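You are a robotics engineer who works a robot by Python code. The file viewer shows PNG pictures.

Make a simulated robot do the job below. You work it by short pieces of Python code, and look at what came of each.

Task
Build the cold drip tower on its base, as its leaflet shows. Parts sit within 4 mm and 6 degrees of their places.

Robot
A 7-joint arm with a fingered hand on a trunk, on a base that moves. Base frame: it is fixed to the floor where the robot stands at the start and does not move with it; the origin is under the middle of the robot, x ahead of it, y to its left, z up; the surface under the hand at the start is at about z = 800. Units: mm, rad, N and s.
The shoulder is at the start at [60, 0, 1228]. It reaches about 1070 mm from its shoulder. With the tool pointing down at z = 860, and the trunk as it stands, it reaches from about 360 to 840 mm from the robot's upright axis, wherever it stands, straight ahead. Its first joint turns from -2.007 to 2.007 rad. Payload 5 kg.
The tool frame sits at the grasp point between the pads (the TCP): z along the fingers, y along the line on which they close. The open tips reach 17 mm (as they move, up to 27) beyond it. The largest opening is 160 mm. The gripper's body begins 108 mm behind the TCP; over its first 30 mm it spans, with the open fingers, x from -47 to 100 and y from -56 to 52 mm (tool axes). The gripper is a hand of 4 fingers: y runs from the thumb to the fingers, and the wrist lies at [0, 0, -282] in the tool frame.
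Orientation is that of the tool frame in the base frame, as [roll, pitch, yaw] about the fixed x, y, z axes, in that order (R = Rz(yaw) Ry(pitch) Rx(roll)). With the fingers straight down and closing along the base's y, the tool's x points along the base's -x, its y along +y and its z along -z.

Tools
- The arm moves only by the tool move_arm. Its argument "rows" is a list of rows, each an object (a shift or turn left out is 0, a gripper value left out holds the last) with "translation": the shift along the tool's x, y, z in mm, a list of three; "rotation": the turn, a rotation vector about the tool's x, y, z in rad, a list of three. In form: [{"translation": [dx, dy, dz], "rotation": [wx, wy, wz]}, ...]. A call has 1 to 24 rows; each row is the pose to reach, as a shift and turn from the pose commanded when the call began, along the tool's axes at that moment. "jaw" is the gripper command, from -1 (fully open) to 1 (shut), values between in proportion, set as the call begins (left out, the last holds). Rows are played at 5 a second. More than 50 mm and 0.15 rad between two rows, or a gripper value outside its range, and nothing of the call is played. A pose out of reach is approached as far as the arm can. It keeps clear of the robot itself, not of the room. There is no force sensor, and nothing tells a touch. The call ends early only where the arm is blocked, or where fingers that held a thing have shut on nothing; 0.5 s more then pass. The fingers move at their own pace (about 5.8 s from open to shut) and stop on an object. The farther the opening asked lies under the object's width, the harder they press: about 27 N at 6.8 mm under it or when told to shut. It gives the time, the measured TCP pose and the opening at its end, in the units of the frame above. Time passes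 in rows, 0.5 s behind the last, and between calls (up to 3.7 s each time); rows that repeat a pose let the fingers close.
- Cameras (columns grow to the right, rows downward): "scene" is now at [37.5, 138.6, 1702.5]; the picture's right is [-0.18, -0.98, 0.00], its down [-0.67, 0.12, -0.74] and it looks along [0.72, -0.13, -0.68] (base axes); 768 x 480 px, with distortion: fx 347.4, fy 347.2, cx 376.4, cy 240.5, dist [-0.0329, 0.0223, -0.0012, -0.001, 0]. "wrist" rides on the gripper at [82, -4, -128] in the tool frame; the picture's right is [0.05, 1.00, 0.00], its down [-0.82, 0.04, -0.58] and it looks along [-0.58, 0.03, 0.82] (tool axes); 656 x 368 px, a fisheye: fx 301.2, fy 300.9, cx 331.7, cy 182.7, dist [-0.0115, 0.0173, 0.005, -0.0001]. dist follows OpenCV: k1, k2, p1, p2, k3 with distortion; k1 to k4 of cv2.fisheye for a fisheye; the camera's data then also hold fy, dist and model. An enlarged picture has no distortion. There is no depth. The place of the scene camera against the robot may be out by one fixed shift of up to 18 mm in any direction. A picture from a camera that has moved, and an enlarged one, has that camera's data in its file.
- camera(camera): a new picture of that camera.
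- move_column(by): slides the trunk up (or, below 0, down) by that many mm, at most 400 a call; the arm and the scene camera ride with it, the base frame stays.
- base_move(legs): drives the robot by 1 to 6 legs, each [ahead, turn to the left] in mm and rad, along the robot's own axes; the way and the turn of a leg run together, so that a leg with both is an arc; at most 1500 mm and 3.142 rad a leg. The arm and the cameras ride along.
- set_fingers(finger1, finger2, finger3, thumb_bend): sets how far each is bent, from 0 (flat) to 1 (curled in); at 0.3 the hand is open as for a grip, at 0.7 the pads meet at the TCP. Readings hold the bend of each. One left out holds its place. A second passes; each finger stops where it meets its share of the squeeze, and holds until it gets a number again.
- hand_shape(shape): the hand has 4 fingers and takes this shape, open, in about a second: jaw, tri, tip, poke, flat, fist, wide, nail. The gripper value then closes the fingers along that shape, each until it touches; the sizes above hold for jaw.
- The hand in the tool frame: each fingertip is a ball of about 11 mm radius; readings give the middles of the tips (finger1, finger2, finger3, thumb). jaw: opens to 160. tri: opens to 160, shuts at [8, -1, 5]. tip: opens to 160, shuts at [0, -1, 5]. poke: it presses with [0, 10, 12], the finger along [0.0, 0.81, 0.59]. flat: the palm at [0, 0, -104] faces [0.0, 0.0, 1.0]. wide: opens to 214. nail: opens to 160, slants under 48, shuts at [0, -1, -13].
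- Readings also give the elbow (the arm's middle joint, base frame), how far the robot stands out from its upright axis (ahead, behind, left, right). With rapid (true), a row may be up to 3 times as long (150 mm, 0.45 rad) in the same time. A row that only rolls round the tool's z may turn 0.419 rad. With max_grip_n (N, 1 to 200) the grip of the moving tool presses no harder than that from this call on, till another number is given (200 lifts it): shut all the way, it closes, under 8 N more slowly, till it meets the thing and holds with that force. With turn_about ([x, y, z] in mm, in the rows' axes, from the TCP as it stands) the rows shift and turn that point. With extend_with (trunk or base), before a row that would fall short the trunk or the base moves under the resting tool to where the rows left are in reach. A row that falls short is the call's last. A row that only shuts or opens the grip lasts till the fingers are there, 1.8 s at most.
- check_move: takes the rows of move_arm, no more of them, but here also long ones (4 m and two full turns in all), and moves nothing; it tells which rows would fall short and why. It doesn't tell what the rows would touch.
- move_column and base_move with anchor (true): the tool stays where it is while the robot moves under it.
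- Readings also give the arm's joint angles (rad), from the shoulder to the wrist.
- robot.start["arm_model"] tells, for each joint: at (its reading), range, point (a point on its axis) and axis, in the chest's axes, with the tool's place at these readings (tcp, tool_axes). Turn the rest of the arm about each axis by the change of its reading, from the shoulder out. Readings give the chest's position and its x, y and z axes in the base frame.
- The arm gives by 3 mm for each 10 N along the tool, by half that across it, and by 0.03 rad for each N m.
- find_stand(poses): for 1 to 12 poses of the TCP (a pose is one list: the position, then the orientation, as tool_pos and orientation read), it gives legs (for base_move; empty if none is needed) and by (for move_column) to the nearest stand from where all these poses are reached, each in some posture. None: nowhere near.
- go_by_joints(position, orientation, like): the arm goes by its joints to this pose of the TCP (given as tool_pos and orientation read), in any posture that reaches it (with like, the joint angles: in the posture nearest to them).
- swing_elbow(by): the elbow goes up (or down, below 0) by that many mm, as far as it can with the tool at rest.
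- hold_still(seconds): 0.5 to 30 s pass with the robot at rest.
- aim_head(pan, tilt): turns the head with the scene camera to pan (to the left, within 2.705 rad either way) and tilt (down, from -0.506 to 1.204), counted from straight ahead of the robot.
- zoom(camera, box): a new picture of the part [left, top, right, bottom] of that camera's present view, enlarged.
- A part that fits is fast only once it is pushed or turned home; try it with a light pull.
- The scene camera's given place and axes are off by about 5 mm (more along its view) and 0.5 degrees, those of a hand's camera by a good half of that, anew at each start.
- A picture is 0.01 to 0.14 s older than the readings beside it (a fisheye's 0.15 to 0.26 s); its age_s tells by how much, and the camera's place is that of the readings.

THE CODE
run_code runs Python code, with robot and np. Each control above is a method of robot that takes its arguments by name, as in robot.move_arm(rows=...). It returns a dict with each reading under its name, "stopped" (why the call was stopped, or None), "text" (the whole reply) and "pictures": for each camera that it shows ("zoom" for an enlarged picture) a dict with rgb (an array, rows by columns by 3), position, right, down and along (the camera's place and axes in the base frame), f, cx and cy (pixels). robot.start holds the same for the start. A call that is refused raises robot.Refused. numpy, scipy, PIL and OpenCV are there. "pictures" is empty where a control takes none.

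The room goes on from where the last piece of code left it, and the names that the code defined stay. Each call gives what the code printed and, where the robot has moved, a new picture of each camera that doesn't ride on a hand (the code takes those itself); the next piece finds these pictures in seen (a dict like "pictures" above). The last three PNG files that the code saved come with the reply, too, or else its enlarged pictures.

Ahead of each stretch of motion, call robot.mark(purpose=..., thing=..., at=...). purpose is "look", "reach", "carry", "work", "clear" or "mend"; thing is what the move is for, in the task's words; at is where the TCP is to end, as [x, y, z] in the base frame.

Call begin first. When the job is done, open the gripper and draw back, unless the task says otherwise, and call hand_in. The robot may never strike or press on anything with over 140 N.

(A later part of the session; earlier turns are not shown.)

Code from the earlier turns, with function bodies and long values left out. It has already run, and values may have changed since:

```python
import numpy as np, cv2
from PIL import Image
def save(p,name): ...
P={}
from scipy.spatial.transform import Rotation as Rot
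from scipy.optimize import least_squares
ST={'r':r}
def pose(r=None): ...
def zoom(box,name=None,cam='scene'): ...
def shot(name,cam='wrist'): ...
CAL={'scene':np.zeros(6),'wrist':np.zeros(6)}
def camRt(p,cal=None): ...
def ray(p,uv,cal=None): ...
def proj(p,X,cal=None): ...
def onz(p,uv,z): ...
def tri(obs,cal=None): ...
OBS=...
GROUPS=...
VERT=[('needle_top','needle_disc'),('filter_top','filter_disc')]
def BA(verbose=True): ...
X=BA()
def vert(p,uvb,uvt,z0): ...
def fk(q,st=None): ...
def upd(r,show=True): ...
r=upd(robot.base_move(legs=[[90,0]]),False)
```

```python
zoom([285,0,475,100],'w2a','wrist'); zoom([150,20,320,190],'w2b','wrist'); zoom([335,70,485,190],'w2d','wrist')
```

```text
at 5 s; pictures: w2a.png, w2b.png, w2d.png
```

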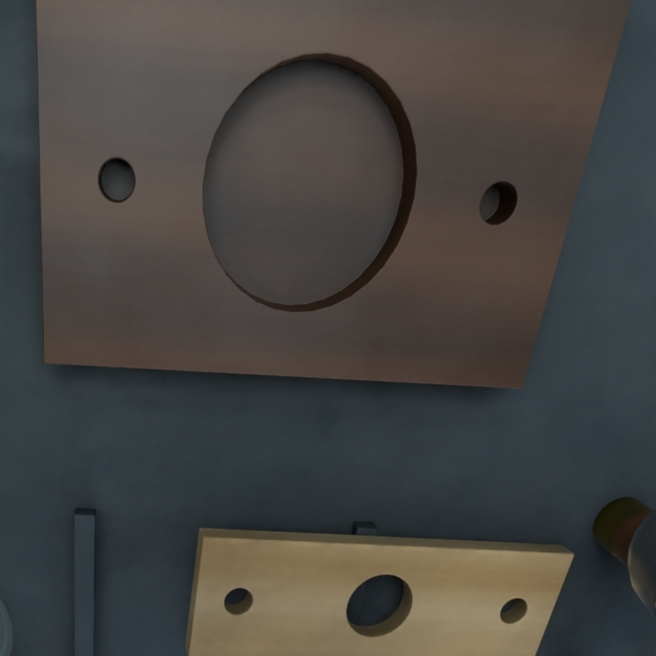

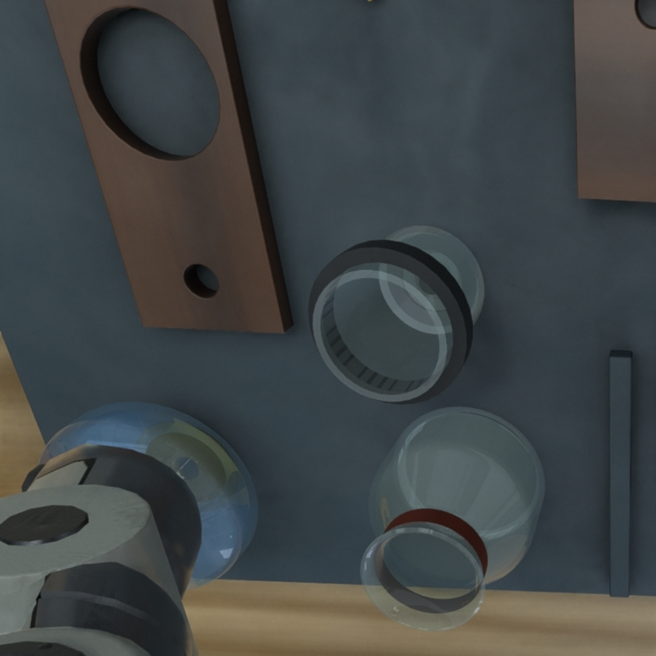

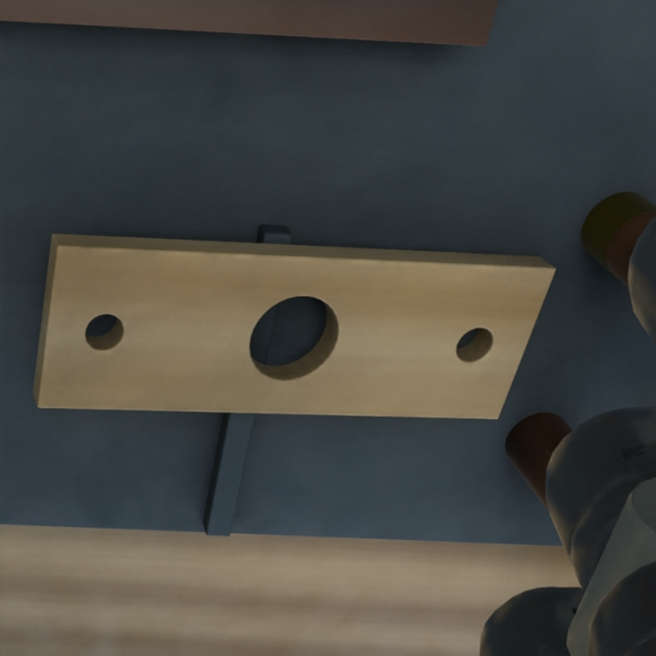

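```python
from scipy.ndimage import map_coordinates, gaussian_filter
STA={}
def skey(p): return (p.get('cam','scene'),)+tuple(np.round(p['position'],1))+tuple(np.round(p['along'],4))
def camRt(p,cal=None,sta=None):
    cal=cal or CAL; sta=STA if sta is None else sta
    if '_R' not in p:
        R=np.stack([p['right'],p['down'],p['along']],1).astype(float)
        U,_,Vt=np.linalg.svd(R); p['_R']=U@Vt; p['_k']=skey(p)
    R=p['_R']; c=cal[p.get('cam','scene')]+sta.get(p['_k'],0)
    return R@Rot.from_rotvec(c[3:]).as_matrix(), np.array(p['position'],float)+R@c[:3]
def add(n,**kw):
    for k,uv in kw.items():
        OBS[k]=[o for o in OBS.get(k,[]) if o[0]!=n]+[(n,tuple(uv))]
SC=np.array([1,1,1,.001,.001,.001])
def BA(verbose=True):
    global X
    names=[k for k in OBS if len(OBS[k])>=2]
    pics=sorted({n for k in names for n,_ in OBS[k]})
    for n in pics: camRt(P[n])
    keys=sorted({P[n]['_k'] for n in pics}); ns=len(keys)
    X0=np.array([X[k] if k in X else tri(OBS[k])[0] for k in names])
    per={n:([i for i,k in enumerate(names) for m,_ in OBS[k] if m==n],np.array([uv for k in names for m,uv in OBS[k] if m==n])) for n in pics}
    o=12+6*ns
    def f(x):
        cal={'scene':x[:6]*SC,'wrist':x[6:12]*SC}; sta=dict(zip(keys,x[12:o].reshape(-1,6)*SC)); XX=x[o:].reshape(-1,3);Xd=dict(zip(names,XX))
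        r=[x[:6]/[10,10,12,7,7,7],x[6:12]/[2,2,3,4,4,4],(x[12:o].reshape(-1,6)/[.5,.5,.5,1.5,1.5,1.5]).ravel()]
        for n in pics:
            p=P[n];R,t=camRt(p,cal,sta);c=(XX[per[n][0]]-t)@R
            r.append((c[:,:2]/c[:,2:]*p['f']+[p['cx'],p['cy']]-per[n][1]).ravel()/0.7)
        for g in GROUPS:
            zz=np.array([Xd[k][2] for k in g if k in Xd]); r.append((zz-zz.mean())/0.1)
        for a,b in VERT:
            if a in Xd and b in Xd: r.append((Xd[a][:2]-Xd[b][:2])/1.0)
        return np.concatenate(r)
    s=least_squares(f,np.r_[CAL['scene']/SC,CAL['wrist']/SC,np.array([STA.get(k,np.zeros(6))/SC for k in keys]).ravel(),X0.ravel()],loss='soft_l1',f_scale=2)
    CAL['scene']=s.x[:6]*SC;CAL['wrist']=s.x[6:12]*SC
    STA.update(dict(zip(keys,s.x[12:o].reshape(-1,6)*SC)))
    X.update(dict(zip(names,s.x[o:].reshape(-1,3))))
    sd=np.sqrt(np.diag(np.linalg.inv(s.jac.T@s.jac)))
    print('cal',s.x[:12],'\nsd',sd[:12],s.cost)
    if verbose:
        for k in keys: print(k[0],np.array(k[1:4]),STA[k]/SC)
        for i,k in enumerate(names): print(k,X[k],sd[o+3*i:o+3+3*i],np.array([np.linalg.norm(proj(n,X[k])-uv) for n,uv in OBS[k]]).round(1))
add('s2b',base_hL=(211,250),base_hR=(510,196.5),base_cFL=(142.5,144),base_cFR=(541,75),base_cNL=(161,391),base_cNR=(597,308.5),needle_top=(742,74))
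add('s2a',lsh_hL=(363.5,363.5),lsh_hR=(631,311),lsh_cNL=(324,421),lsh_cNR=(678.5,353),lsh_cFL=(325,323.5),lsh_cFR=(663.5,258))
add('s2d',dsh_hN=(467.5,361),dsh_hF=(375.5,120.5),dsh_cNL=(418,412),dsh_cNR=(542.5,390),dsh_cFL=(308,99),needle_top=(295.5,222.5),needle_disc=(278.5,345),base_hR=(63.5,345),rail_N=(36.5,139.5),cyl_top=(209.5,73))
add('s2c',rail_N=(154,349),rail_F=(111.5,163),cyl_top=(329,281),dsh_hF=(496,329.5))
add('s2e',filter_disc=(230,393),filter_top=(193.5,296),base_hL=(479.5,219.5))
add('w2a',base_hL=(498.5,203),base_hR=(117,180),base_cFL=(521,388),base_cFR=(44,363),lsh_hL=(513.5,611),lsh_hR=(238.5,601),lsh_cNL=(574,553))
add('w2b',dsh_hF=(201.5,280.5),dsh_cFL=(284.5,333),base_cFR=(578.5,198),cyl_top=(382,333),rail_N=(620.5,357),rail_F=(619.5,597))
add('w2d',lsh_hL=(474.5,345),lsh_hR=(104.5,332),lsh_cNL=(555,268),lsh_cNR=(57,246),lsh_cFL=(499,418.5),lsh_cFR=(38.5,407.5),base_cFL=(485,45.5))
BA()
```

```text
cal [ 3.61  9.65  3.67  7.47  2.5   1.96  0.13  0.32 -0.34 -2.43  2.77 -0.81] 
sd [2.96 2.94 6.31 2.88 3.14 2.95 1.97 1.98 2.94 2.85 2.87 3.04] 55.887885489724475
scene [  37.5  138.6 1702.5] [-0.01 -0.12  0.01  0.88  0.07  0.14]
scene [  37.9  138.1 1702.7] [-0.14 -0.11  0.58  0.43 -0.18 -0.31]
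scene [ 123.2  138.5 1702.7] [ 0.16  0.26 -0.6  -1.03  0.22  0.27]
wrist [ 491.5   47.1 1217.8] [ 0.24 -0.07 -1.86 -1.26  0.71  0.08]
wrist [ 576.5   48.  1218.6] [-0.23  0.09  1.77  0.87 -0.33 -0.19]
base_hL [580.63 169.01 867.77] [2.76 2.47 4.4 ] [0.5 0.3 0.4 0.3 0.6]
base_hR [581.32  37.25 867.79] [2.73 2.21 4.4 ] [0.4 0.4 0.5 0.4 1. ]
base_cFL [638.31 195.3  867.74] [2.96 2.62 4.4 ] [1.1 0.8 1.9 1.3 0.9 0.5]
base_cFR [639.38  11.53 867.75] [2.92 2.27 4.4 ] [1.2 1.2 0.8 0.3 0.5]
base_cNL [522.63 194.54 867.75] [2.67 2.58 4.4 ] [0.1 0.3 0.3]
base_cNR [523.89  11.09 867.75] [2.62 2.23 4.4 ] [0.5 0.3 0.5]
dsh_hN [ 548.36 -140.09  853.19] [2.74 2.79 4.54] [0.4 0.4 0.1]
dsh_hF [ 679.9  -139.24  853.2 ] [3.19 2.84 4.54] [0.7 0.7 0.5 0.2 0.6 0.1]
dsh_cNL [ 529.07 -111.1   853.22] [2.69 2.63 4.54] [0.7 1.1 1.1]
dsh_cNR [ 529.24 -167.99  853.17] [2.74 2.96 4.54] [0.6 0.9 0.8]
dsh_cFL [ 698.78 -110.58  853.19] [3.28 2.71 4.54] [0.1 0.5 0.7 0.9]
lsh_hL [736.36 227.23 853.66] [3.49 2.88 4.63] [0.8 0.8 0.3 0.2 0.3]
lsh_hR [731.91  96.11 868.31] [3.41 2.36 4.55] [0.5 0.3 0.4 0.3 0.2]
lsh_cNL [708.07 246.66 852.11] [3.34 2.95 4.62] [1.6 0.9 0.4 0.7 0.1]
lsh_cNR [703.1   77.56 869.41] [3.24 2.3  4.51] [0.3 0.5 1.  0.2]
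lsh_cFL [764.45 245.21 852.78] [3.68 3.   4.66] [0.4 0.4 0.6 1.1]
lsh_cFR [760.57  76.25 869.08] [3.66 2.37 4.66] [0.3 0.1 0.3 0.4]
needle_top [576.78 -61.05 942.24] [2.71 2.39 4.03] [0.8 0.3 0.6 0.5]
needle_disc [576.98 -61.79 843.58] [2.77 2.45 4.7 ] [0.1 0.7 0.4]
filter_disc [535.59 279.18 843.94] [2.78 3.07 4.64] [0.3 0.3 0. ]
filter_top [536.05 279.1  927.26] [2.71 3.02 4.05] [0.4 0.3 0.1]
rail_N [703.56  26.38 848.49] [3.32 2.32 4.76] [0.7 0.6 0.2 0.4 0.9]
rail_F [824.01  26.83 848.48] [4.17 2.47 4.76] [0.3 0.6 0.7 1.4]
cyl_top [675.36 -49.93 919.69] [3.03 2.4  4.09] [0.6 0.5 0.2 1.2 1.7]
at 5 s; pictures: none, as the robot has not moved
```

```python
from scipy.spatial.transform import Slerp
def Rdown(a=0.0):  # a: turn about base z from the start orientation
    return Rot.from_euler('z',a).as_matrix()@np.diag([-1.,1,-1])
CMD={'p':np.array([659.0,53.4,1090.3]),'R':Rdown(0.0)}
def path(way,R1=None,step=35,rad=40,rot_span=(0,1),nmin=1,ease=True):
    p0,R0=CMD['p'],CMD['R']; R1=R0 if R1 is None else R1
    W=[p0]+[np.array(w,float) for w in way]; D=[W[0]]
    for i in range(1,len(W)-1):
        a,b,c=W[i-1],W[i],W[i+1]; la,lc=np.linalg.norm(a-b),np.linalg.norm(c-b)
        ra=min(rad,la*0.5);rc=min(rad,lc*0.5)
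        A=b+(a-b)/la*ra;C=b+(c-b)/lc*rc
        for t in np.linspace(0,1,12): D.append((1-t)**2*A+2*t*(1-t)*b+t*t*C)
    D.append(W[-1]);D=np.array(D)
    s=np.r_[0,np.cumsum(np.linalg.norm(np.diff(D,axis=0),axis=1)+1e-9)];L=s[-1]
    rv=Rot.from_matrix(R0.T@R1).as_rotvec()
    for n in range(nmin,200):
        t=np.arange(0,n+1)/n
        u=(0.45*t+0.55*(0.5-0.5*np.cos(np.pi*t))) if ease else t
        ps=np.stack([np.interp(u*L,s,D[:,k]) for k in range(3)],1)
        w=np.clip((t-rot_span[0])/(rot_span[1]-rot_span[0]),0,1)
        if np.diff(u).max()*L<=step and np.diff(w).max()*np.linalg.norm(rv)<=0.145: break
    return [(ps[i],R0@Rot.from_rotvec(rv*w[i]).as_matrix()) for i in range(1,n+1)]
def torows(poses):
    p0,R0=CMD['p'],CMD['R']
    return [{'translation':[float(v) for v in R0.T@(p-p0)],'rotation':[float(v) for v in Rot.from_matrix(R0.T@R).as_rotvec()]} for p,R in poses]
LOG=[]
def play(poses,open_mm=None,**kw):
    if open_mm is not None: kw['jaw']=float(np.clip(1-open_mm/80,-1,1))
    while poses:
        part,poses=poses[:24],poses[24:]
        r=robot.move_arm(rows=torows(part),**kw); ST['r']=r
        CMD['p'],CMD['R']=part[-1][0].copy(),part[-1][1].copy()
        if r['stopped']: print('STOPPED',r['text']); break
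    report(); return r
def report():
    r=ST['r'];p,R=pose(r)
    e=Rot.from_matrix(R@CMD['R'].T).as_rotvec()*1000
    LOG.append((CMD['p'].copy(),p-CMD['p'],e))
    print('t',r['clock'],'cmd',CMD['p'],'meas-cmd',p-CMD['p'],'rot mrad',e.round(1),'grip',r['grip_width'],'\n tips',r['fingertips'],'bend',r['bend'],'\n q',r['joint angles'],'elbow',r['elbow'])
def go(way,R1=None,open_mm=None,step=35,rad=40,rot_span=(0,1),nmin=1,hold=0,ease=True,**kw):
    ps=path(way,R1,step,rad,rot_span,nmin,ease); ps+= [ps[-1]]*hold
    return play(ps,open_mm,**kw)
def check(way,R1=None,**kw):
    ps=path(way,R1,**kw); k=int(np.ceil(len(ps)/24)); ps=ps[::-1][::k][::-1]
    print(robot.check_move(rows=torows(ps))['text'])
check([[763,-42,1000]])
robot.mark(purpose='reach',thing='carafe',at=[763,-42,1000])
r=go([[763,-42,1000]],open_mm=76,nmin=13)
shot('w3'); shot('s3','scene')
```

```text
every row is in reach
fingertips at the last pose, as now bent (base frame): [[734.0, 48.0, 994.0], [764.0, 48.0, 994.0], [794.0, 48.0, 994.0], [764.0, -134.0, 996.0]]
t 7.9 cmd [ 763.  -42. 1000.] meas-cmd [ 0.2  0.5 -1.3] rot mrad [ 2.6  3.  -0.6] grip 75.5 
 tips [[30.3, 47.2, 5.8], [0.3, 47.9, 6.3], [-30.0, 48.5, 6.3], [0.1, -50.1, 4.8]] bend [0.51, 0.51, 0.51, 0.51] 
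 q [0.84, 1.412, 1.531, 1.524, -2.002, 1.868, -1.489] elbow [435.0, -256.8, 1284.6]
at 8 s; pictures: scene, w3.png, s3.png
```

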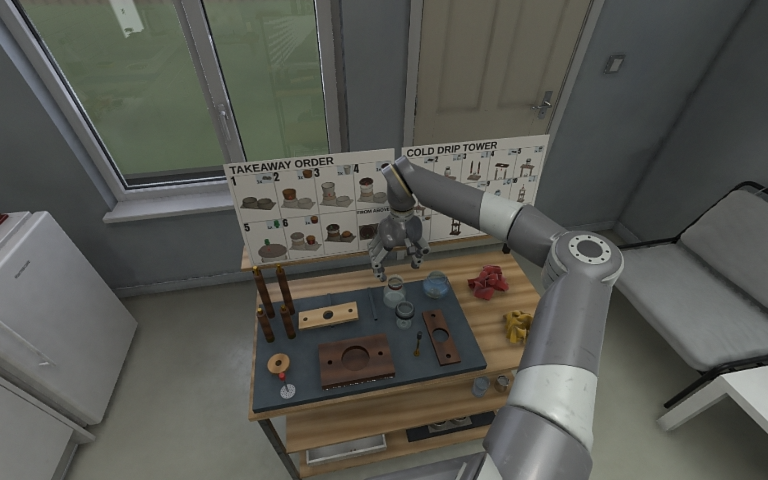

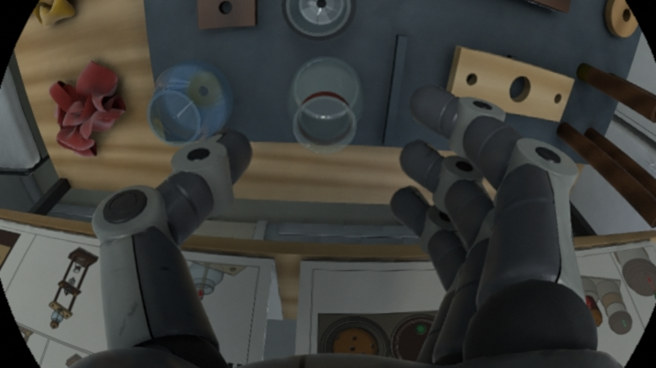

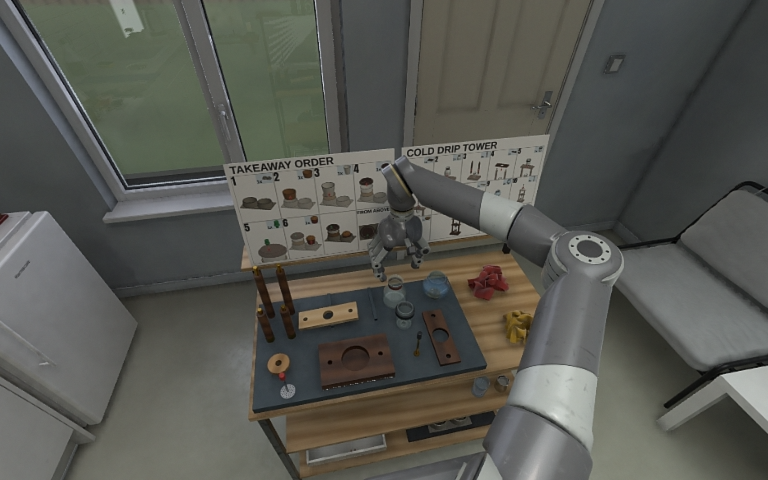

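```python
rr=robot.camera(camera='wrist'); print(rr.keys(), rr['text'], rr['pictures']['wrist']['position'],P['w3']['position'])
print(np.abs(rr['pictures']['wrist']['rgb'].astype(float)-P['w3']['rgb']).mean())
zoom([245,0,425,170],'w3a','wrist'); zoom([130,0,290,160],'w3b','wrist'); zoom([430,0,640,170],'w3d','wrist')
```

```text
dict_keys(['stopped', 'text', 'taken', 'pictures']) taken [ 681.6  -48.3 1127.8] [ 681.6  -48.3 1127.8]
1.5115502938317427
at 8 s; pictures: w3a.png, w3b.png, w3d.png
```

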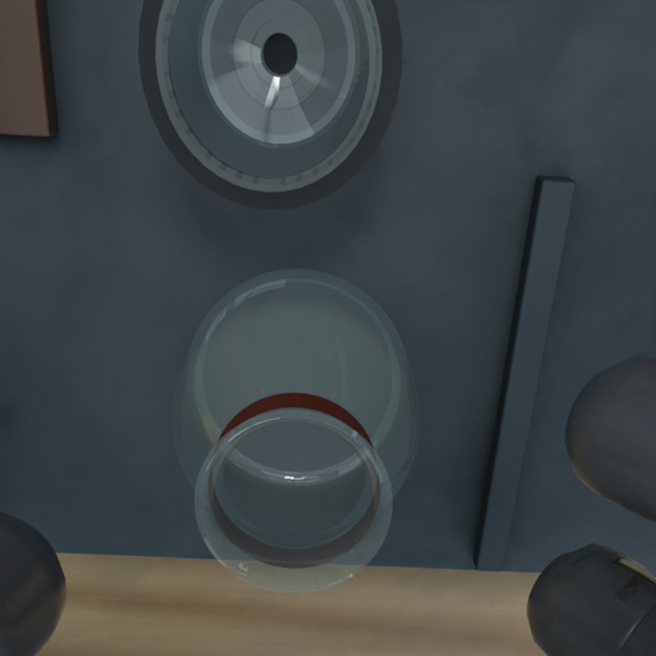

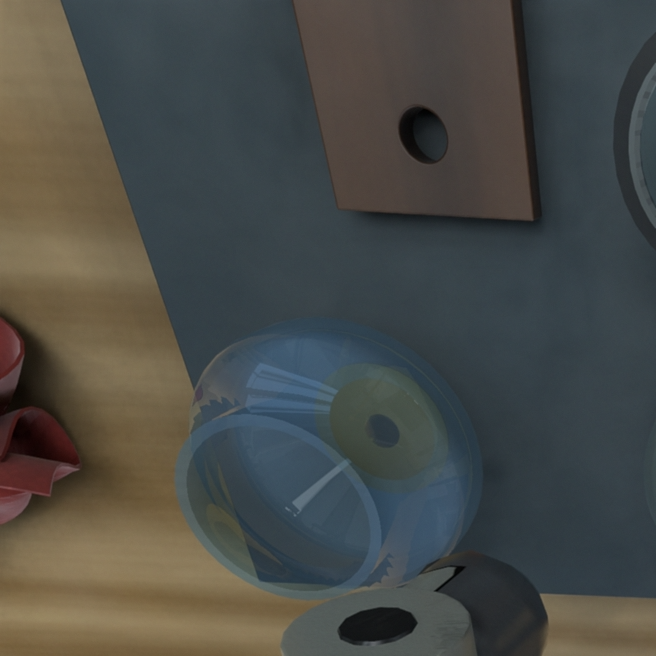

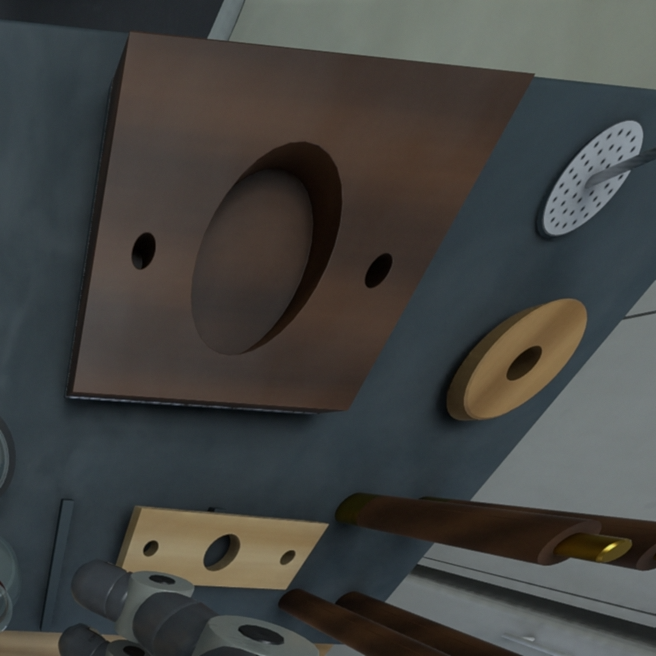

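```python
add('w3a',dsh_cFL=(49,136),rail_N=(558,181.5),rail_F=(491.5,570.5))
add('w3b',dsh_cFL=(533,221),dsh_hF=(423,134.5),dsh_cFR=(336.5,208))
add('s2d',dsh_cFR=(418,81.5)); add('w2b',dsh_cFR=(142,326))
add('w3d',base_hR=(143.5,251),base_hL=(378.5,271),base_cNR=(129.5,32),base_cNL=(535,72.5),base_cFL=(348,410),base_cFR=(73.5,394),lsh_hR=(151,549),lsh_hL=(288.5,558),lsh_cNL=(328.5,523),lsh_cNR=(141.5,507))
GROUPS[1].append('dsh_cFR')
BA()
zoom([440,35,590,135],'w3e','wrist');zoom([360,235,456,295],'s3a')
```

```text
cal [  3.51   8.6  -24.65   7.96   1.79   2.08   0.01   0.39   1.01  -4.49   3.6   -0.05] 
sd [2.79 2.79 4.23 2.23 2.49 2.55 1.97 1.98 3.03 1.99 2.07 2.58] 90.57440754432739
scene [  37.5  138.6 1702.5] [-0.01  0.01 -0.02 -0.22  0.01 -0.16]
scene [  37.9  138.1 1702.7] [-0.01  0.07 -0.17 -0.22  0.08 -0.22]
scene [ 123.2  138.5 1702.7] [ 0.03 -0.05  0.16  0.78 -0.01  0.47]
wrist [ 491.5   47.1 1217.8] [ 0.07 -0.76 -0.51 -0.14  0.67 -0.71]
wrist [ 576.5   48.  1218.6] [-0.47  1.53  5.52 -1.19 -0.47 -0.87]
wrist [ 681.6  -48.3 1127.8] [ 0.38 -0.21 -0.58  0.72  0.27  1.76]
base_hL [586.47 175.   848.09] [2.54 2.18 3.09] [0.5 0.1 0.3 0.2 0.9 0.6]
base_hR [587.15  36.86 848.12] [2.5  2.07 3.09] [0.6 0.5 0.4 0.3 1.  0.1]
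base_cFL [646.93 202.58 848.06] [2.58 2.24 3.09] [0.9 1.  2.2 1.2 0.9 0.5 0.6]
base_cFR [648.14   9.98 848.07] [2.52 2.08 3.09] [1.3 0.9 1.  0.5 0.4 2.5]
base_cNL [525.48 201.75 848.1 ] [2.57 2.23 3.09] [0.5 0.3 0.5 0.2]
base_cNR [526.88   9.36 848.09] [2.51 2.07 3.09] [0.2 0.4 0.6 0.2]
dsh_hN [ 552.74 -149.21  832.55] [2.53 2.18 3.17] [0.4 0.4 0.2]
dsh_hF [ 690.72 -148.23  832.56] [2.58 2.2  3.17] [0.7 0.6 0.4 0.6 1.  0.3 0.3]
dsh_cNL [ 532.49 -118.79  832.57] [2.52 2.15 3.17] [1.  1.2 1. ]
dsh_cNR [ 532.69 -178.46  832.53] [2.55 2.22 3.17] [0.3 0.8 0.9]
dsh_cFL [ 710.8  -118.4   832.52] [2.58 2.17 3.17] [0.5 0.8 0.8 0.1 0.3 0.7]
lsh_hL [749.57 236.05 833.89] [2.7  2.34 3.18] [0.5 1.  0.1 0.2 0.2 0.8]
lsh_hR [745.04  98.63 848.94] [2.62 2.15 3.17] [0.3 0.4 0.5 0.4 0.3 0.5]
lsh_cNL [720.1  256.53 831.77] [2.68 2.36 3.17] [1.6 0.6 0.6 0.7 0.1 1. ]
lsh_cNR [714.37  79.12 850.73] [2.58 2.12 3.15] [0.3 0.5 0.8 0.6 0.9]
lsh_cFL [779.14 254.99 832.77] [2.79 2.41 3.24] [0.7 0.5 0.3 1.2]
lsh_cFR [775.07  77.81 849.78] [2.78 2.16 3.36] [0.5 0.1 0.1 0.4]
needle_top [582.37 -66.34 926.05] [2.51 2.09 3.12] [0.5 0.3 0.4 0.4]
needle_disc [582.64 -67.   822.77] [2.54 2.12 3.34] [0.2 0.7 0.4]
filter_disc [539.1  290.62 823.09] [2.64 2.4  3.21] [0.3 0.3 0.1]
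filter_top [539.5  290.5  910.46] [2.61 2.37 3.04] [0.3 0.4 0.2]
rail_N [714.79  25.41 828.96] [2.56 2.11 3.17] [0.8 0.6 0.4 0.8 0.1 1.5]
rail_F [840.87  26.29 828.98] [2.77 2.2  3.17] [0.3 0.7 0.2 2.1 1.1]
cyl_top [685.37 -54.43 903.14] [2.57 2.11 3.16] [0.7 0.6 0.4 1.3 2.2]
dsh_cFR [ 710.78 -178.09  832.55] [2.61 2.26 3.17] [0.4 0.3 0.8]
at 8 s; pictures: w3e.png, s3a.png
```

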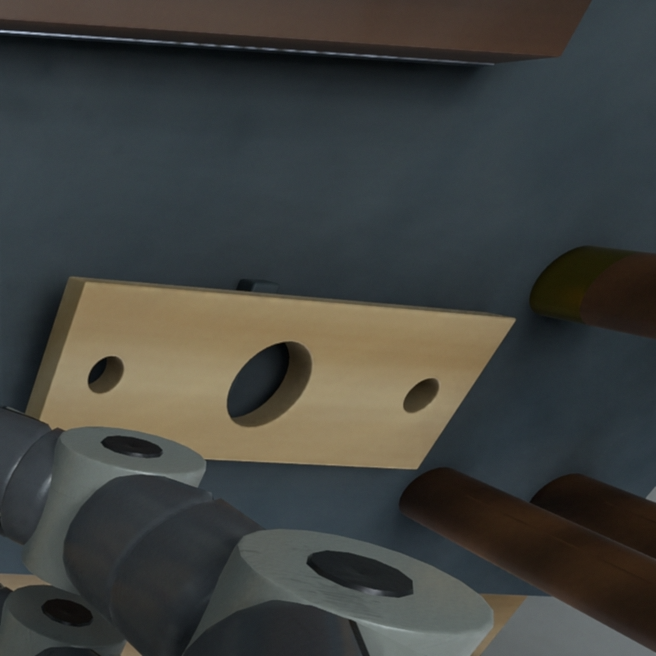

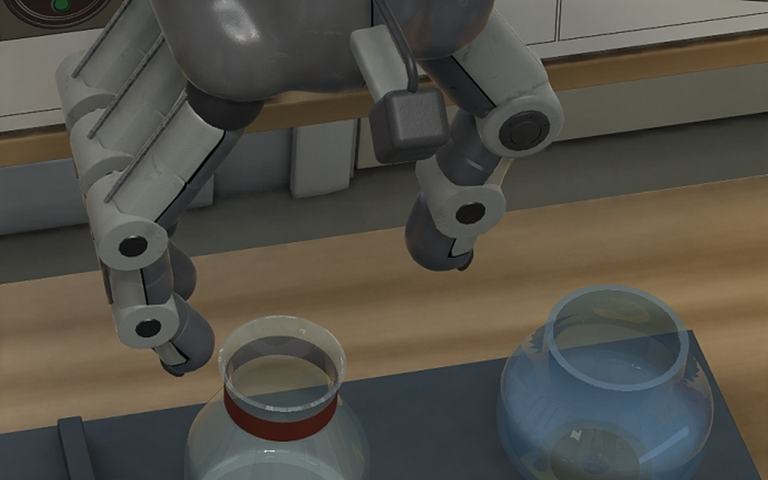

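```python
LOOSE={P['w2a']['_k']:6.0,P['w1a']['_k']:3.0,P['s1a']['_k']:3.0,P['s0z1']['_k']:3.0}
def BA(verbose=True):
    global X
    names=[k for k in OBS if len(OBS[k])>=2]
    pics=sorted({n for k in names for n,_ in OBS[k]})
    for n in pics: camRt(P[n])
    keys=sorted({P[n]['_k'] for n in pics}); ns=len(keys)
    sig=np.array([np.array([.6,.6,.6,2,2,2])*([LOOSE.get(k,1)]*3+[1]*3) for k in keys])
    X0=np.array([X[k] if k in X else tri(OBS[k])[0] for k in names])
    per={n:([i for i,k in enumerate(names) for m,_ in OBS[k] if m==n],np.array([uv for k in names for m,uv in OBS[k] if m==n])) for n in pics}
    o=12+6*ns
    def f(x):
        cal={'scene':x[:6]*SC,'wrist':x[6:12]*SC}; sta=dict(zip(keys,x[12:o].reshape(-1,6)*SC)); XX=x[o:].reshape(-1,3);Xd=dict(zip(names,XX))
        r=[x[:6]/[10,10,13,7,7,7],x[6:12]/[2,2,4,4,4,4],(x[12:o].reshape(-1,6)/sig).ravel()]
        cache={}
        for n in pics:
            p=P[n]
            if p['_k'] not in cache: cache[p['_k']]=camRt(p,cal,sta)
            R,t=cache[p['_k']];c=(XX[per[n][0]]-t)@R
            r.append((c[:,:2]/c[:,2:]*p['f']+[p['cx'],p['cy']]-per[n][1]).ravel()/0.7)
        for g in GROUPS:
            zz=np.array([Xd[k][2] for k in g if k in Xd]); r.append((zz-zz.mean())/0.1)
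        for a,b in VERT:
            if a in Xd and b in Xd: r.append((Xd[a][:2]-Xd[b][:2])/1.0)
        return np.concatenate(r)
    s=least_squares(f,np.r_[CAL['scene']/SC,CAL['wrist']/SC,np.array([STA.get(k,np.zeros(6))/SC for k in keys]).ravel(),X0.ravel()],loss='soft_l1',f_scale=2)
    CAL['scene']=s.x[:6]*SC;CAL['wrist']=s.x[6:12]*SC
    STA.update(dict(zip(keys,s.x[12:o].reshape(-1,6)*SC)))
    X.update(dict(zip(names,s.x[o:].reshape(-1,3))))
    sd=np.sqrt(np.diag(np.linalg.inv(s.jac.T@s.jac)))
    print('cal',s.x[:12],'\nsd',sd[:12],s.cost)
    for k in keys: print(k[0],np.array(k[1:4]),STA[k]/SC)
    for i,k in enumerate(names):
        if verbose is True or (verbose and any(k.startswith(v) for v in verbose)): print(k,X[k],sd[o+3*i:o+3+3*i],np.array([np.linalg.norm(proj(n,X[k])-uv) for n,uv in OBS[k]]).round(1))
def basis(nrm):
    nrm=np.array(nrm,float)/np.linalg.norm(nrm); a=np.cross([0,1,0],nrm);a/=np.linalg.norm(a);return a,np.cross(nrm,a),nrm
def circ(C,r,nrm=(0,0,1),th=None):
    th=np.linspace(0,2*np.pi,91) if th is None else th
    a,b,_=basis(nrm);return np.array(C,float)+r*(np.cos(th)[:,None]*a+np.sin(th)[:,None]*b)
def fitcirc(obs,C0,r0,z=None,r=None):
    def f(x):
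        res=[]
        for n,uvs in obs:
            for uv in uvs:
                Q=onz(n,uv,x[2]); res.append(np.linalg.norm(Q[:2]-x[:2])-x[3])
        if z is not None: res.append((x[2]-z)*10)
        if r is not None: res.append((x[3]-r)*10)
        return res
    s=least_squares(f,np.r_[C0,r0]); return s.x,np.abs(s.fun).max()
def over(n,curves=(),pts=(),out=None,gain=1.6,sc=1,crop=None):
    im=np.clip(255*(P[n]['rgb']/255.)**(1/gain),0,255).astype(np.uint8)
    off=np.zeros(2)
    if crop: im=im[crop[1]:crop[3],crop[0]:crop[2]]; off=np.array(crop[:2])
    im=cv2.resize(im,None,fx=sc,fy=sc,interpolation=cv2.INTER_CUBIC).copy()
    cols=[(0,255,0),(255,255,0),(0,255,255),(255,0,255),(255,80,80)]
    for i,c in enumerate(curves):
        for q in (proj(n,c)-off+0.5)*sc-0.5:
            if np.abs(q).max()<5000: cv2.circle(im,(int(round(q[0]*16)),int(round(q[1]*16))),8,cols[i%5],-1,cv2.LINE_AA,4)
    for Q in pts:
        q=(proj(n,Q)-off+0.5)*sc-0.5; cv2.drawMarker(im,(int(round(q[0])),int(round(q[1]))),(255,0,0),cv2.MARKER_CROSS,9)
    Image.fromarray(im).save(out or 'o_'+n+'.png')
add('w3e',base_cFL=(560,57),lsh_hR=(106,375),lsh_hL=(421.5,395.5),lsh_cNL=(516,319),lsh_cNR=(86,281),lsh_cFL=(416.5,469),f3a=(131.5,446),f3b=(360,574))
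add('s3a',f3a=(148,328),f3b=(133,246),t3a=(470,212)); add('w3b',t3a=(377.5,626))
BA(['base_h','f3','t3','dsh_h'])
lip=[('w3a',[(195,503),(393,503),(296,407),(292,593)]),('s3a',[(219,361),(346,366),(280,316),(285,422)]),('w2b',[(360,573),(485,580),(417,522),(432,630)]),('w1b',[(269,484),(386,496),(328,531)])]
print('lip',fitcirc(lip,[775,-45,910],22))
rim=[('w3b',[(175,484),(382,535),(248,413),(312,599)]),('s3a',[(546,329),(688,345),(610,284),(624,390)])]
print('globe rim',fitcirc(rim,[775,-180,900],25))
print('carafe bottom',fitcirc([('w3a',[(300,268),(240,286),(360,286)]),('s2c',[(197,232),(262,286),(220,274)]),('w2b',[(465,407),(520,428)])],[775,-45,820],34,z=821))
```

```text
cal [  3.32   8.59 -21.27   8.37   2.05   2.61   0.01   0.4    1.32  -3.83   3.39   0.7 ] 
sd [3.21 3.02 7.14 2.43 2.95 2.83 1.97 1.99 3.99 2.19 2.44 2.91] 65.90202874231676
scene [  37.5  138.6 1702.5] [-0.03 -0.07 -0.16 -0.14  0.18 -0.25]
scene [  37.9  138.1 1702.7] [-0.14  0.35 -0.44  0.16  0.33 -0.21]
scene [ 123.2  138.5 1702.7] [ 0.08 -0.    0.03  0.79  0.19  0.54]
scene [ 125.9  138.4 1703.3] [-0.05  0.    0.   -0.21 -0.53  0.13]
wrist [ 491.5   47.1 1217.8] [-0.13 -0.3   0.6  -2.    0.01 -0.95]
wrist [ 576.5   48.  1218.6] [-1.42  4.22  7.31  3.25  0.38 -0.38]
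wrist [ 681.6  -48.3 1127.8] [ 0.05 -0.03 -0.18 -1.74  0.4   1.6 ]
base_hL [588.01 174.37 848.21] [3.03 2.63 4.24] [0.4 0.2 0.2 0.3 0.4 0.3]
base_hR [588.61  36.5  848.24] [2.96 2.17 4.24] [0.5 0.4 0.4 0.3 0.6 0.4]
dsh_hN [ 554.08 -149.05  832.79] [3.02 2.32 4.34] [0.4 0.4 0.2]
dsh_hF [ 691.77 -148.2   832.81] [3.   2.3  4.34] [0.8 0.5 0.3 0.5 1.  0.4 0.4]
f3a [ 718.05   17.79 1016.69] [2.95 2.13 3.69] [0.1 0.2]
f3b [ 717.22   23.11 1058.52] [2.94 2.14 3.59] [0.1 0.2]
t3a [ 745.48 -101.6  1022.03] [3.13 2.26 3.93] [0.1 0. ]
lip (array([780.06, -47.4 , 914.76,  25.09]), np.float64(3.068887851603609))
globe rim (array([ 780.65, -181.15,  902.78,   27.6 ]), np.float64(0.32235546709756946))
carafe bottom (array([782.46, -48.27, 821.02,  36.81]), np.float64(3.2644270121307812))
at 8 s; pictures: none, as the robot has not moved
```

```python
x,e=fitcirc(lip[:2],[775,-45,910],22);print(x,e)
for n,uvs in lip: print(n,[round(np.linalg.norm(onz(n,uv,x[2])[:2]-x[:2])-x[3],1) for uv in uvs])
for n in ['w3a','s2c','w2b']:
    over(n,[circ(x[:3],x[3]),circ([x[0],x[1],821],34),circ([x[0],x[1],x[2]-25],19.5)])
```

```text
[782.69 -47.24 909.92  25.44] 1.3891431485411943
w3a [np.float64(-0.4), np.float64(-0.2), np.float64(0.0), np.float64(0.1)]
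s3a [np.float64(-1.2), np.float64(-0.9), np.float64(1.4), np.float64(1.2)]
w2b [np.float64(2.2), np.float64(-2.9), np.float64(-0.2), np.float64(1.3)]
w1b [np.float64(1.4), np.float64(-2.3), np.float64(3.9)]
at 8 s; pictures: o_w3a.png, o_s2c.png, o_w2b.png
```

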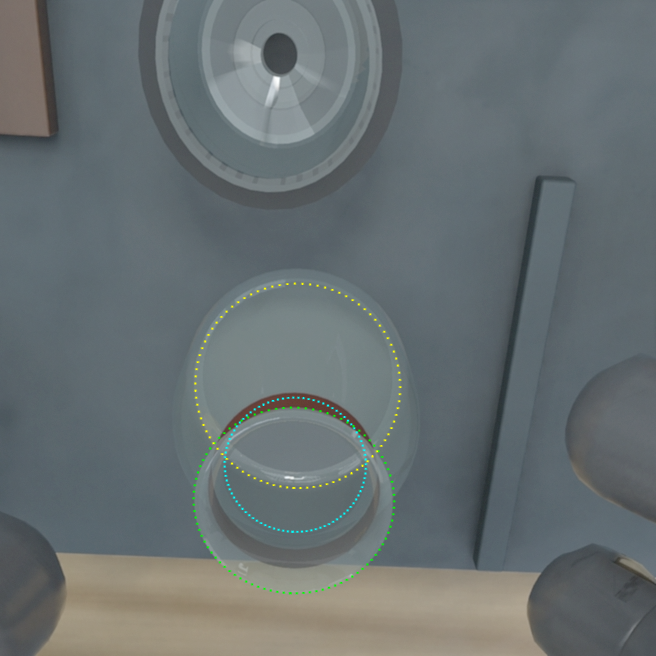

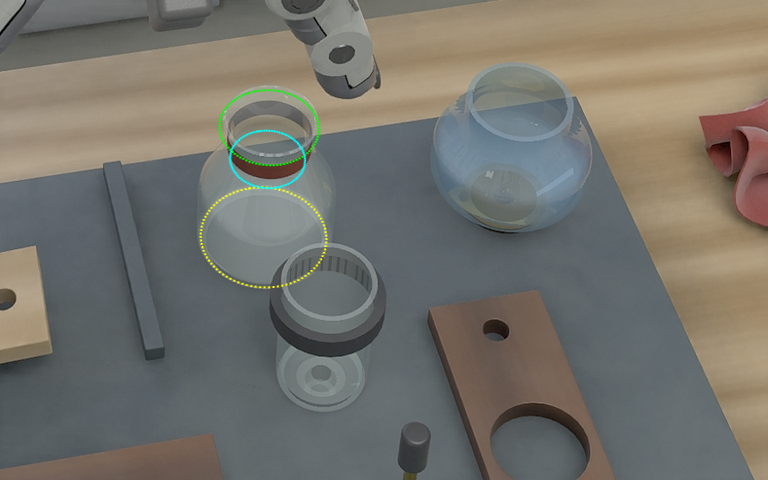

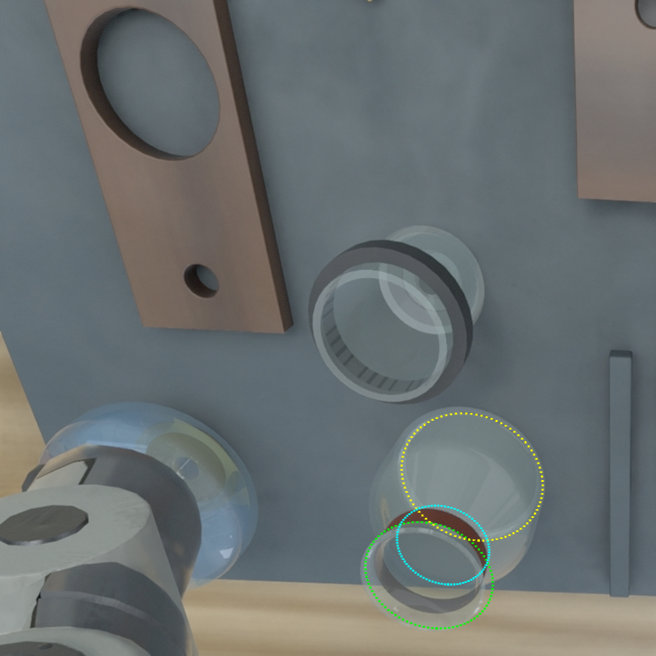

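```python
lip[1]=('s3a',[(219,361),(346,366),(280,316),(285,413)])
x,e=fitcirc(lip,[775,-45,910],22);print(x,e)
for n,uvs in lip: print(n,[round(np.linalg.norm(onz(n,uv,x[2])[:2]-x[:2])-x[3],1) for uv in uvs])
b,e=fitcirc([('w3a',[(296,393),(240,412),(350,412)]),('s3a',[(283,440),(225,400),(336,403),(245,430)]),('w2b',[(428,509),(470,526)]),('w1b',[(333,420),(375,437)])],[775,-45,900],21);print(b,e)
for n in ['w3a','s3a','w2b']:
    over(n,[circ(x[:3],x[3]),circ([x[0],x[1],823],36),circ(b[:3],b[3]),circ(b[:3]+[0,0,12],b[3])])
```

```text
[778.93 -46.99 917.36  24.49] 1.1530301471058344
w3a [np.float64(-0.0), np.float64(-0.4), np.float64(-0.2), np.float64(0.5)]
s3a [np.float64(0.3), np.float64(-1.1), np.float64(-0.7), np.float64(0.3)]
w2b [np.float64(0.5), np.float64(-0.4), np.float64(1.2), np.float64(0.5)]
w1b [np.float64(-0.3), np.float64(-0.6), np.float64(0.7)]
[779.4  -46.6  897.92  21.55] 0.8314625913111442
at 8 s; pictures: o_w3a.png, o_s3a.png, o_w2b.png
```

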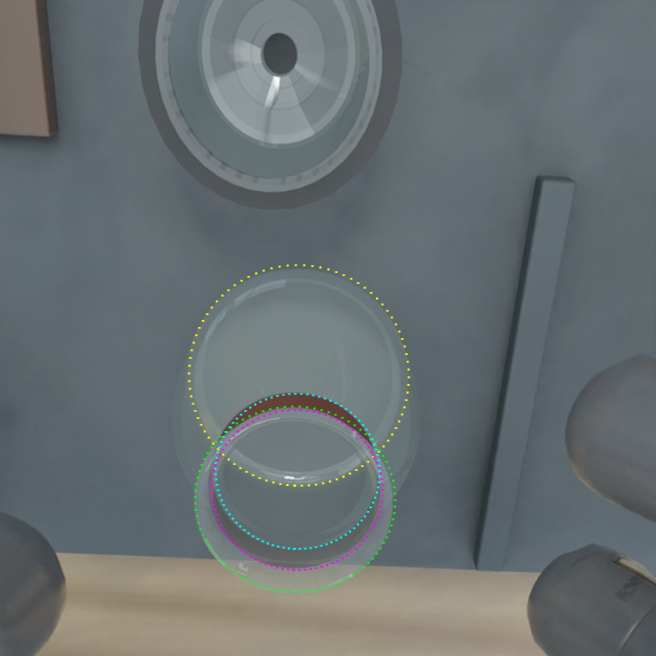

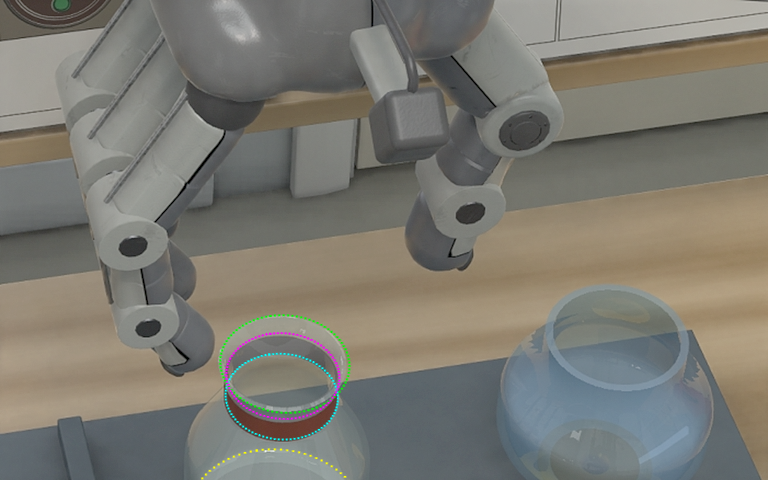

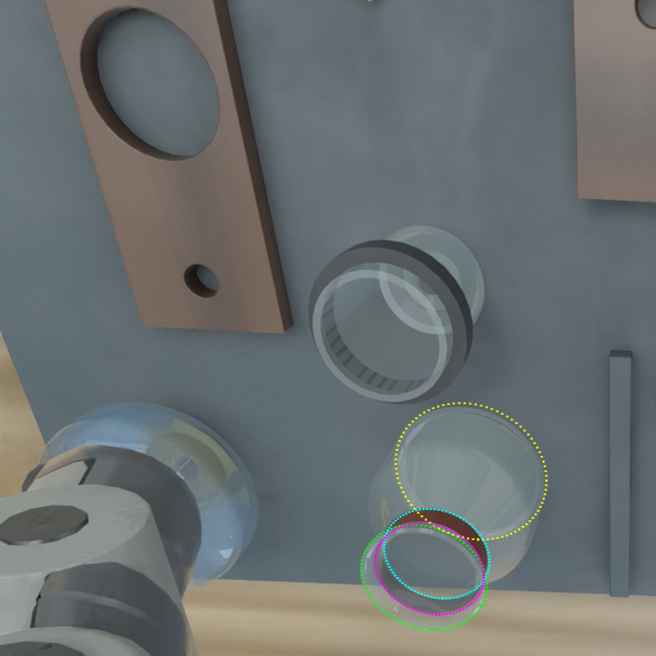

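```python
robot.mark(purpose='reach',thing='carafe',at=[779,-46.3,910])
r=go([[779,-46.3,960],[779,-46.3,910]],step=20,open_mm=66)
shot('w4'); zoom([235,70,435,270],'w4a','wrist'); zoom([350,245,446,305],'s4a')
```

```text
t 9.4 cmd [779.  -46.3 910. ] meas-cmd [1.3 1.3 0.5] rot mrad [ 0.6  1.  -0.6] grip 65.3 
 tips [[30.4, 42.6, 5.6], [-0.4, 42.7, 5.7], [-29.7, 42.6, 6.7], [0.1, -45.1, 4.3]] bend [0.54, 0.54, 0.54, 0.54] 
 q [0.801, 1.553, 1.457, 1.456, -2.084, 1.759, -1.463] elbow [447.5, -250.2, 1233.9]
at 9 s; pictures: scene, w4.png, w4a.png, s4a.png
```

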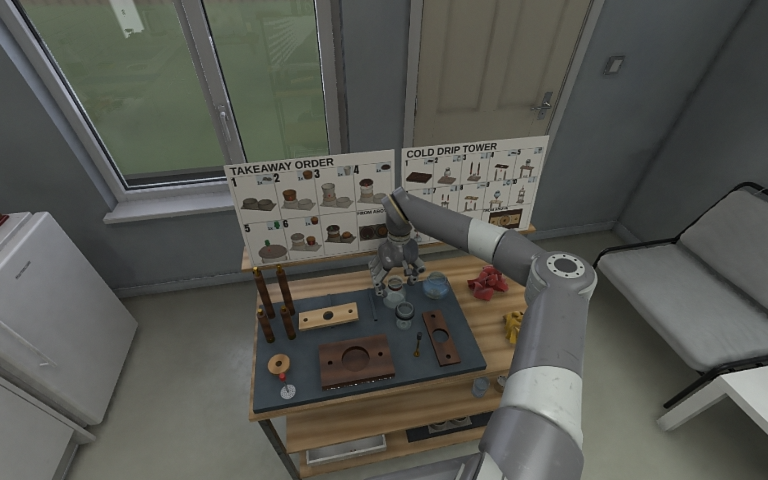

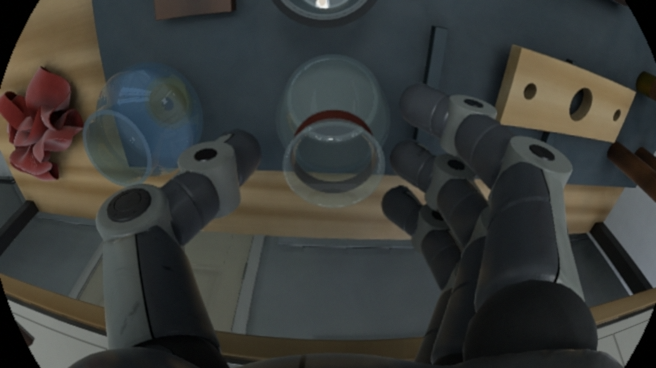

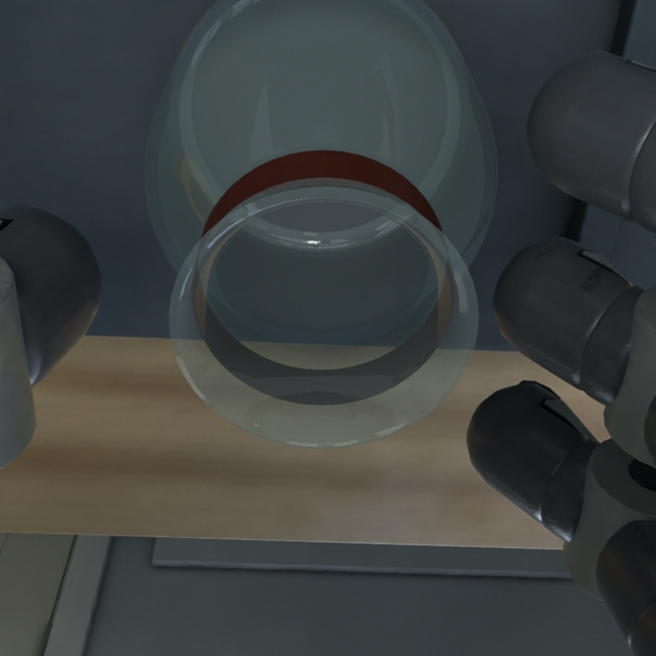

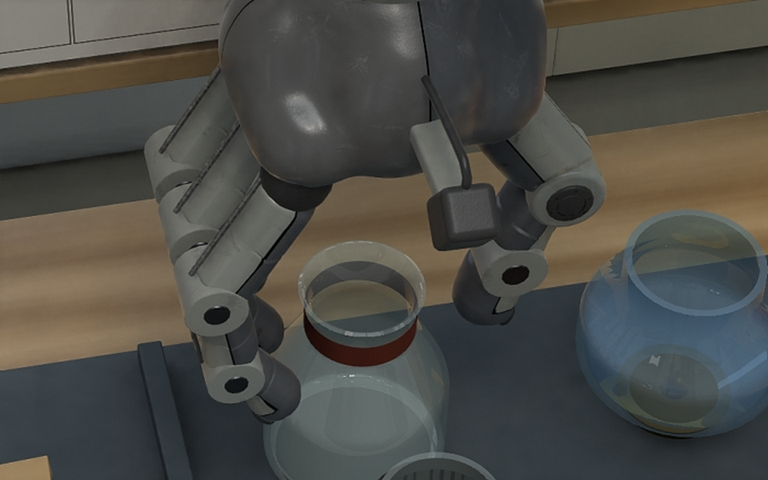

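```python
zoom([430,0,656,200],'w4d','wrist'); zoom([60,0,280,200],'w4b','wrist'); zoom([350,0,560,200],'w4e','wrist')
```

```text
at 9 s; pictures: w4d.png, w4b.png, w4e.png
```

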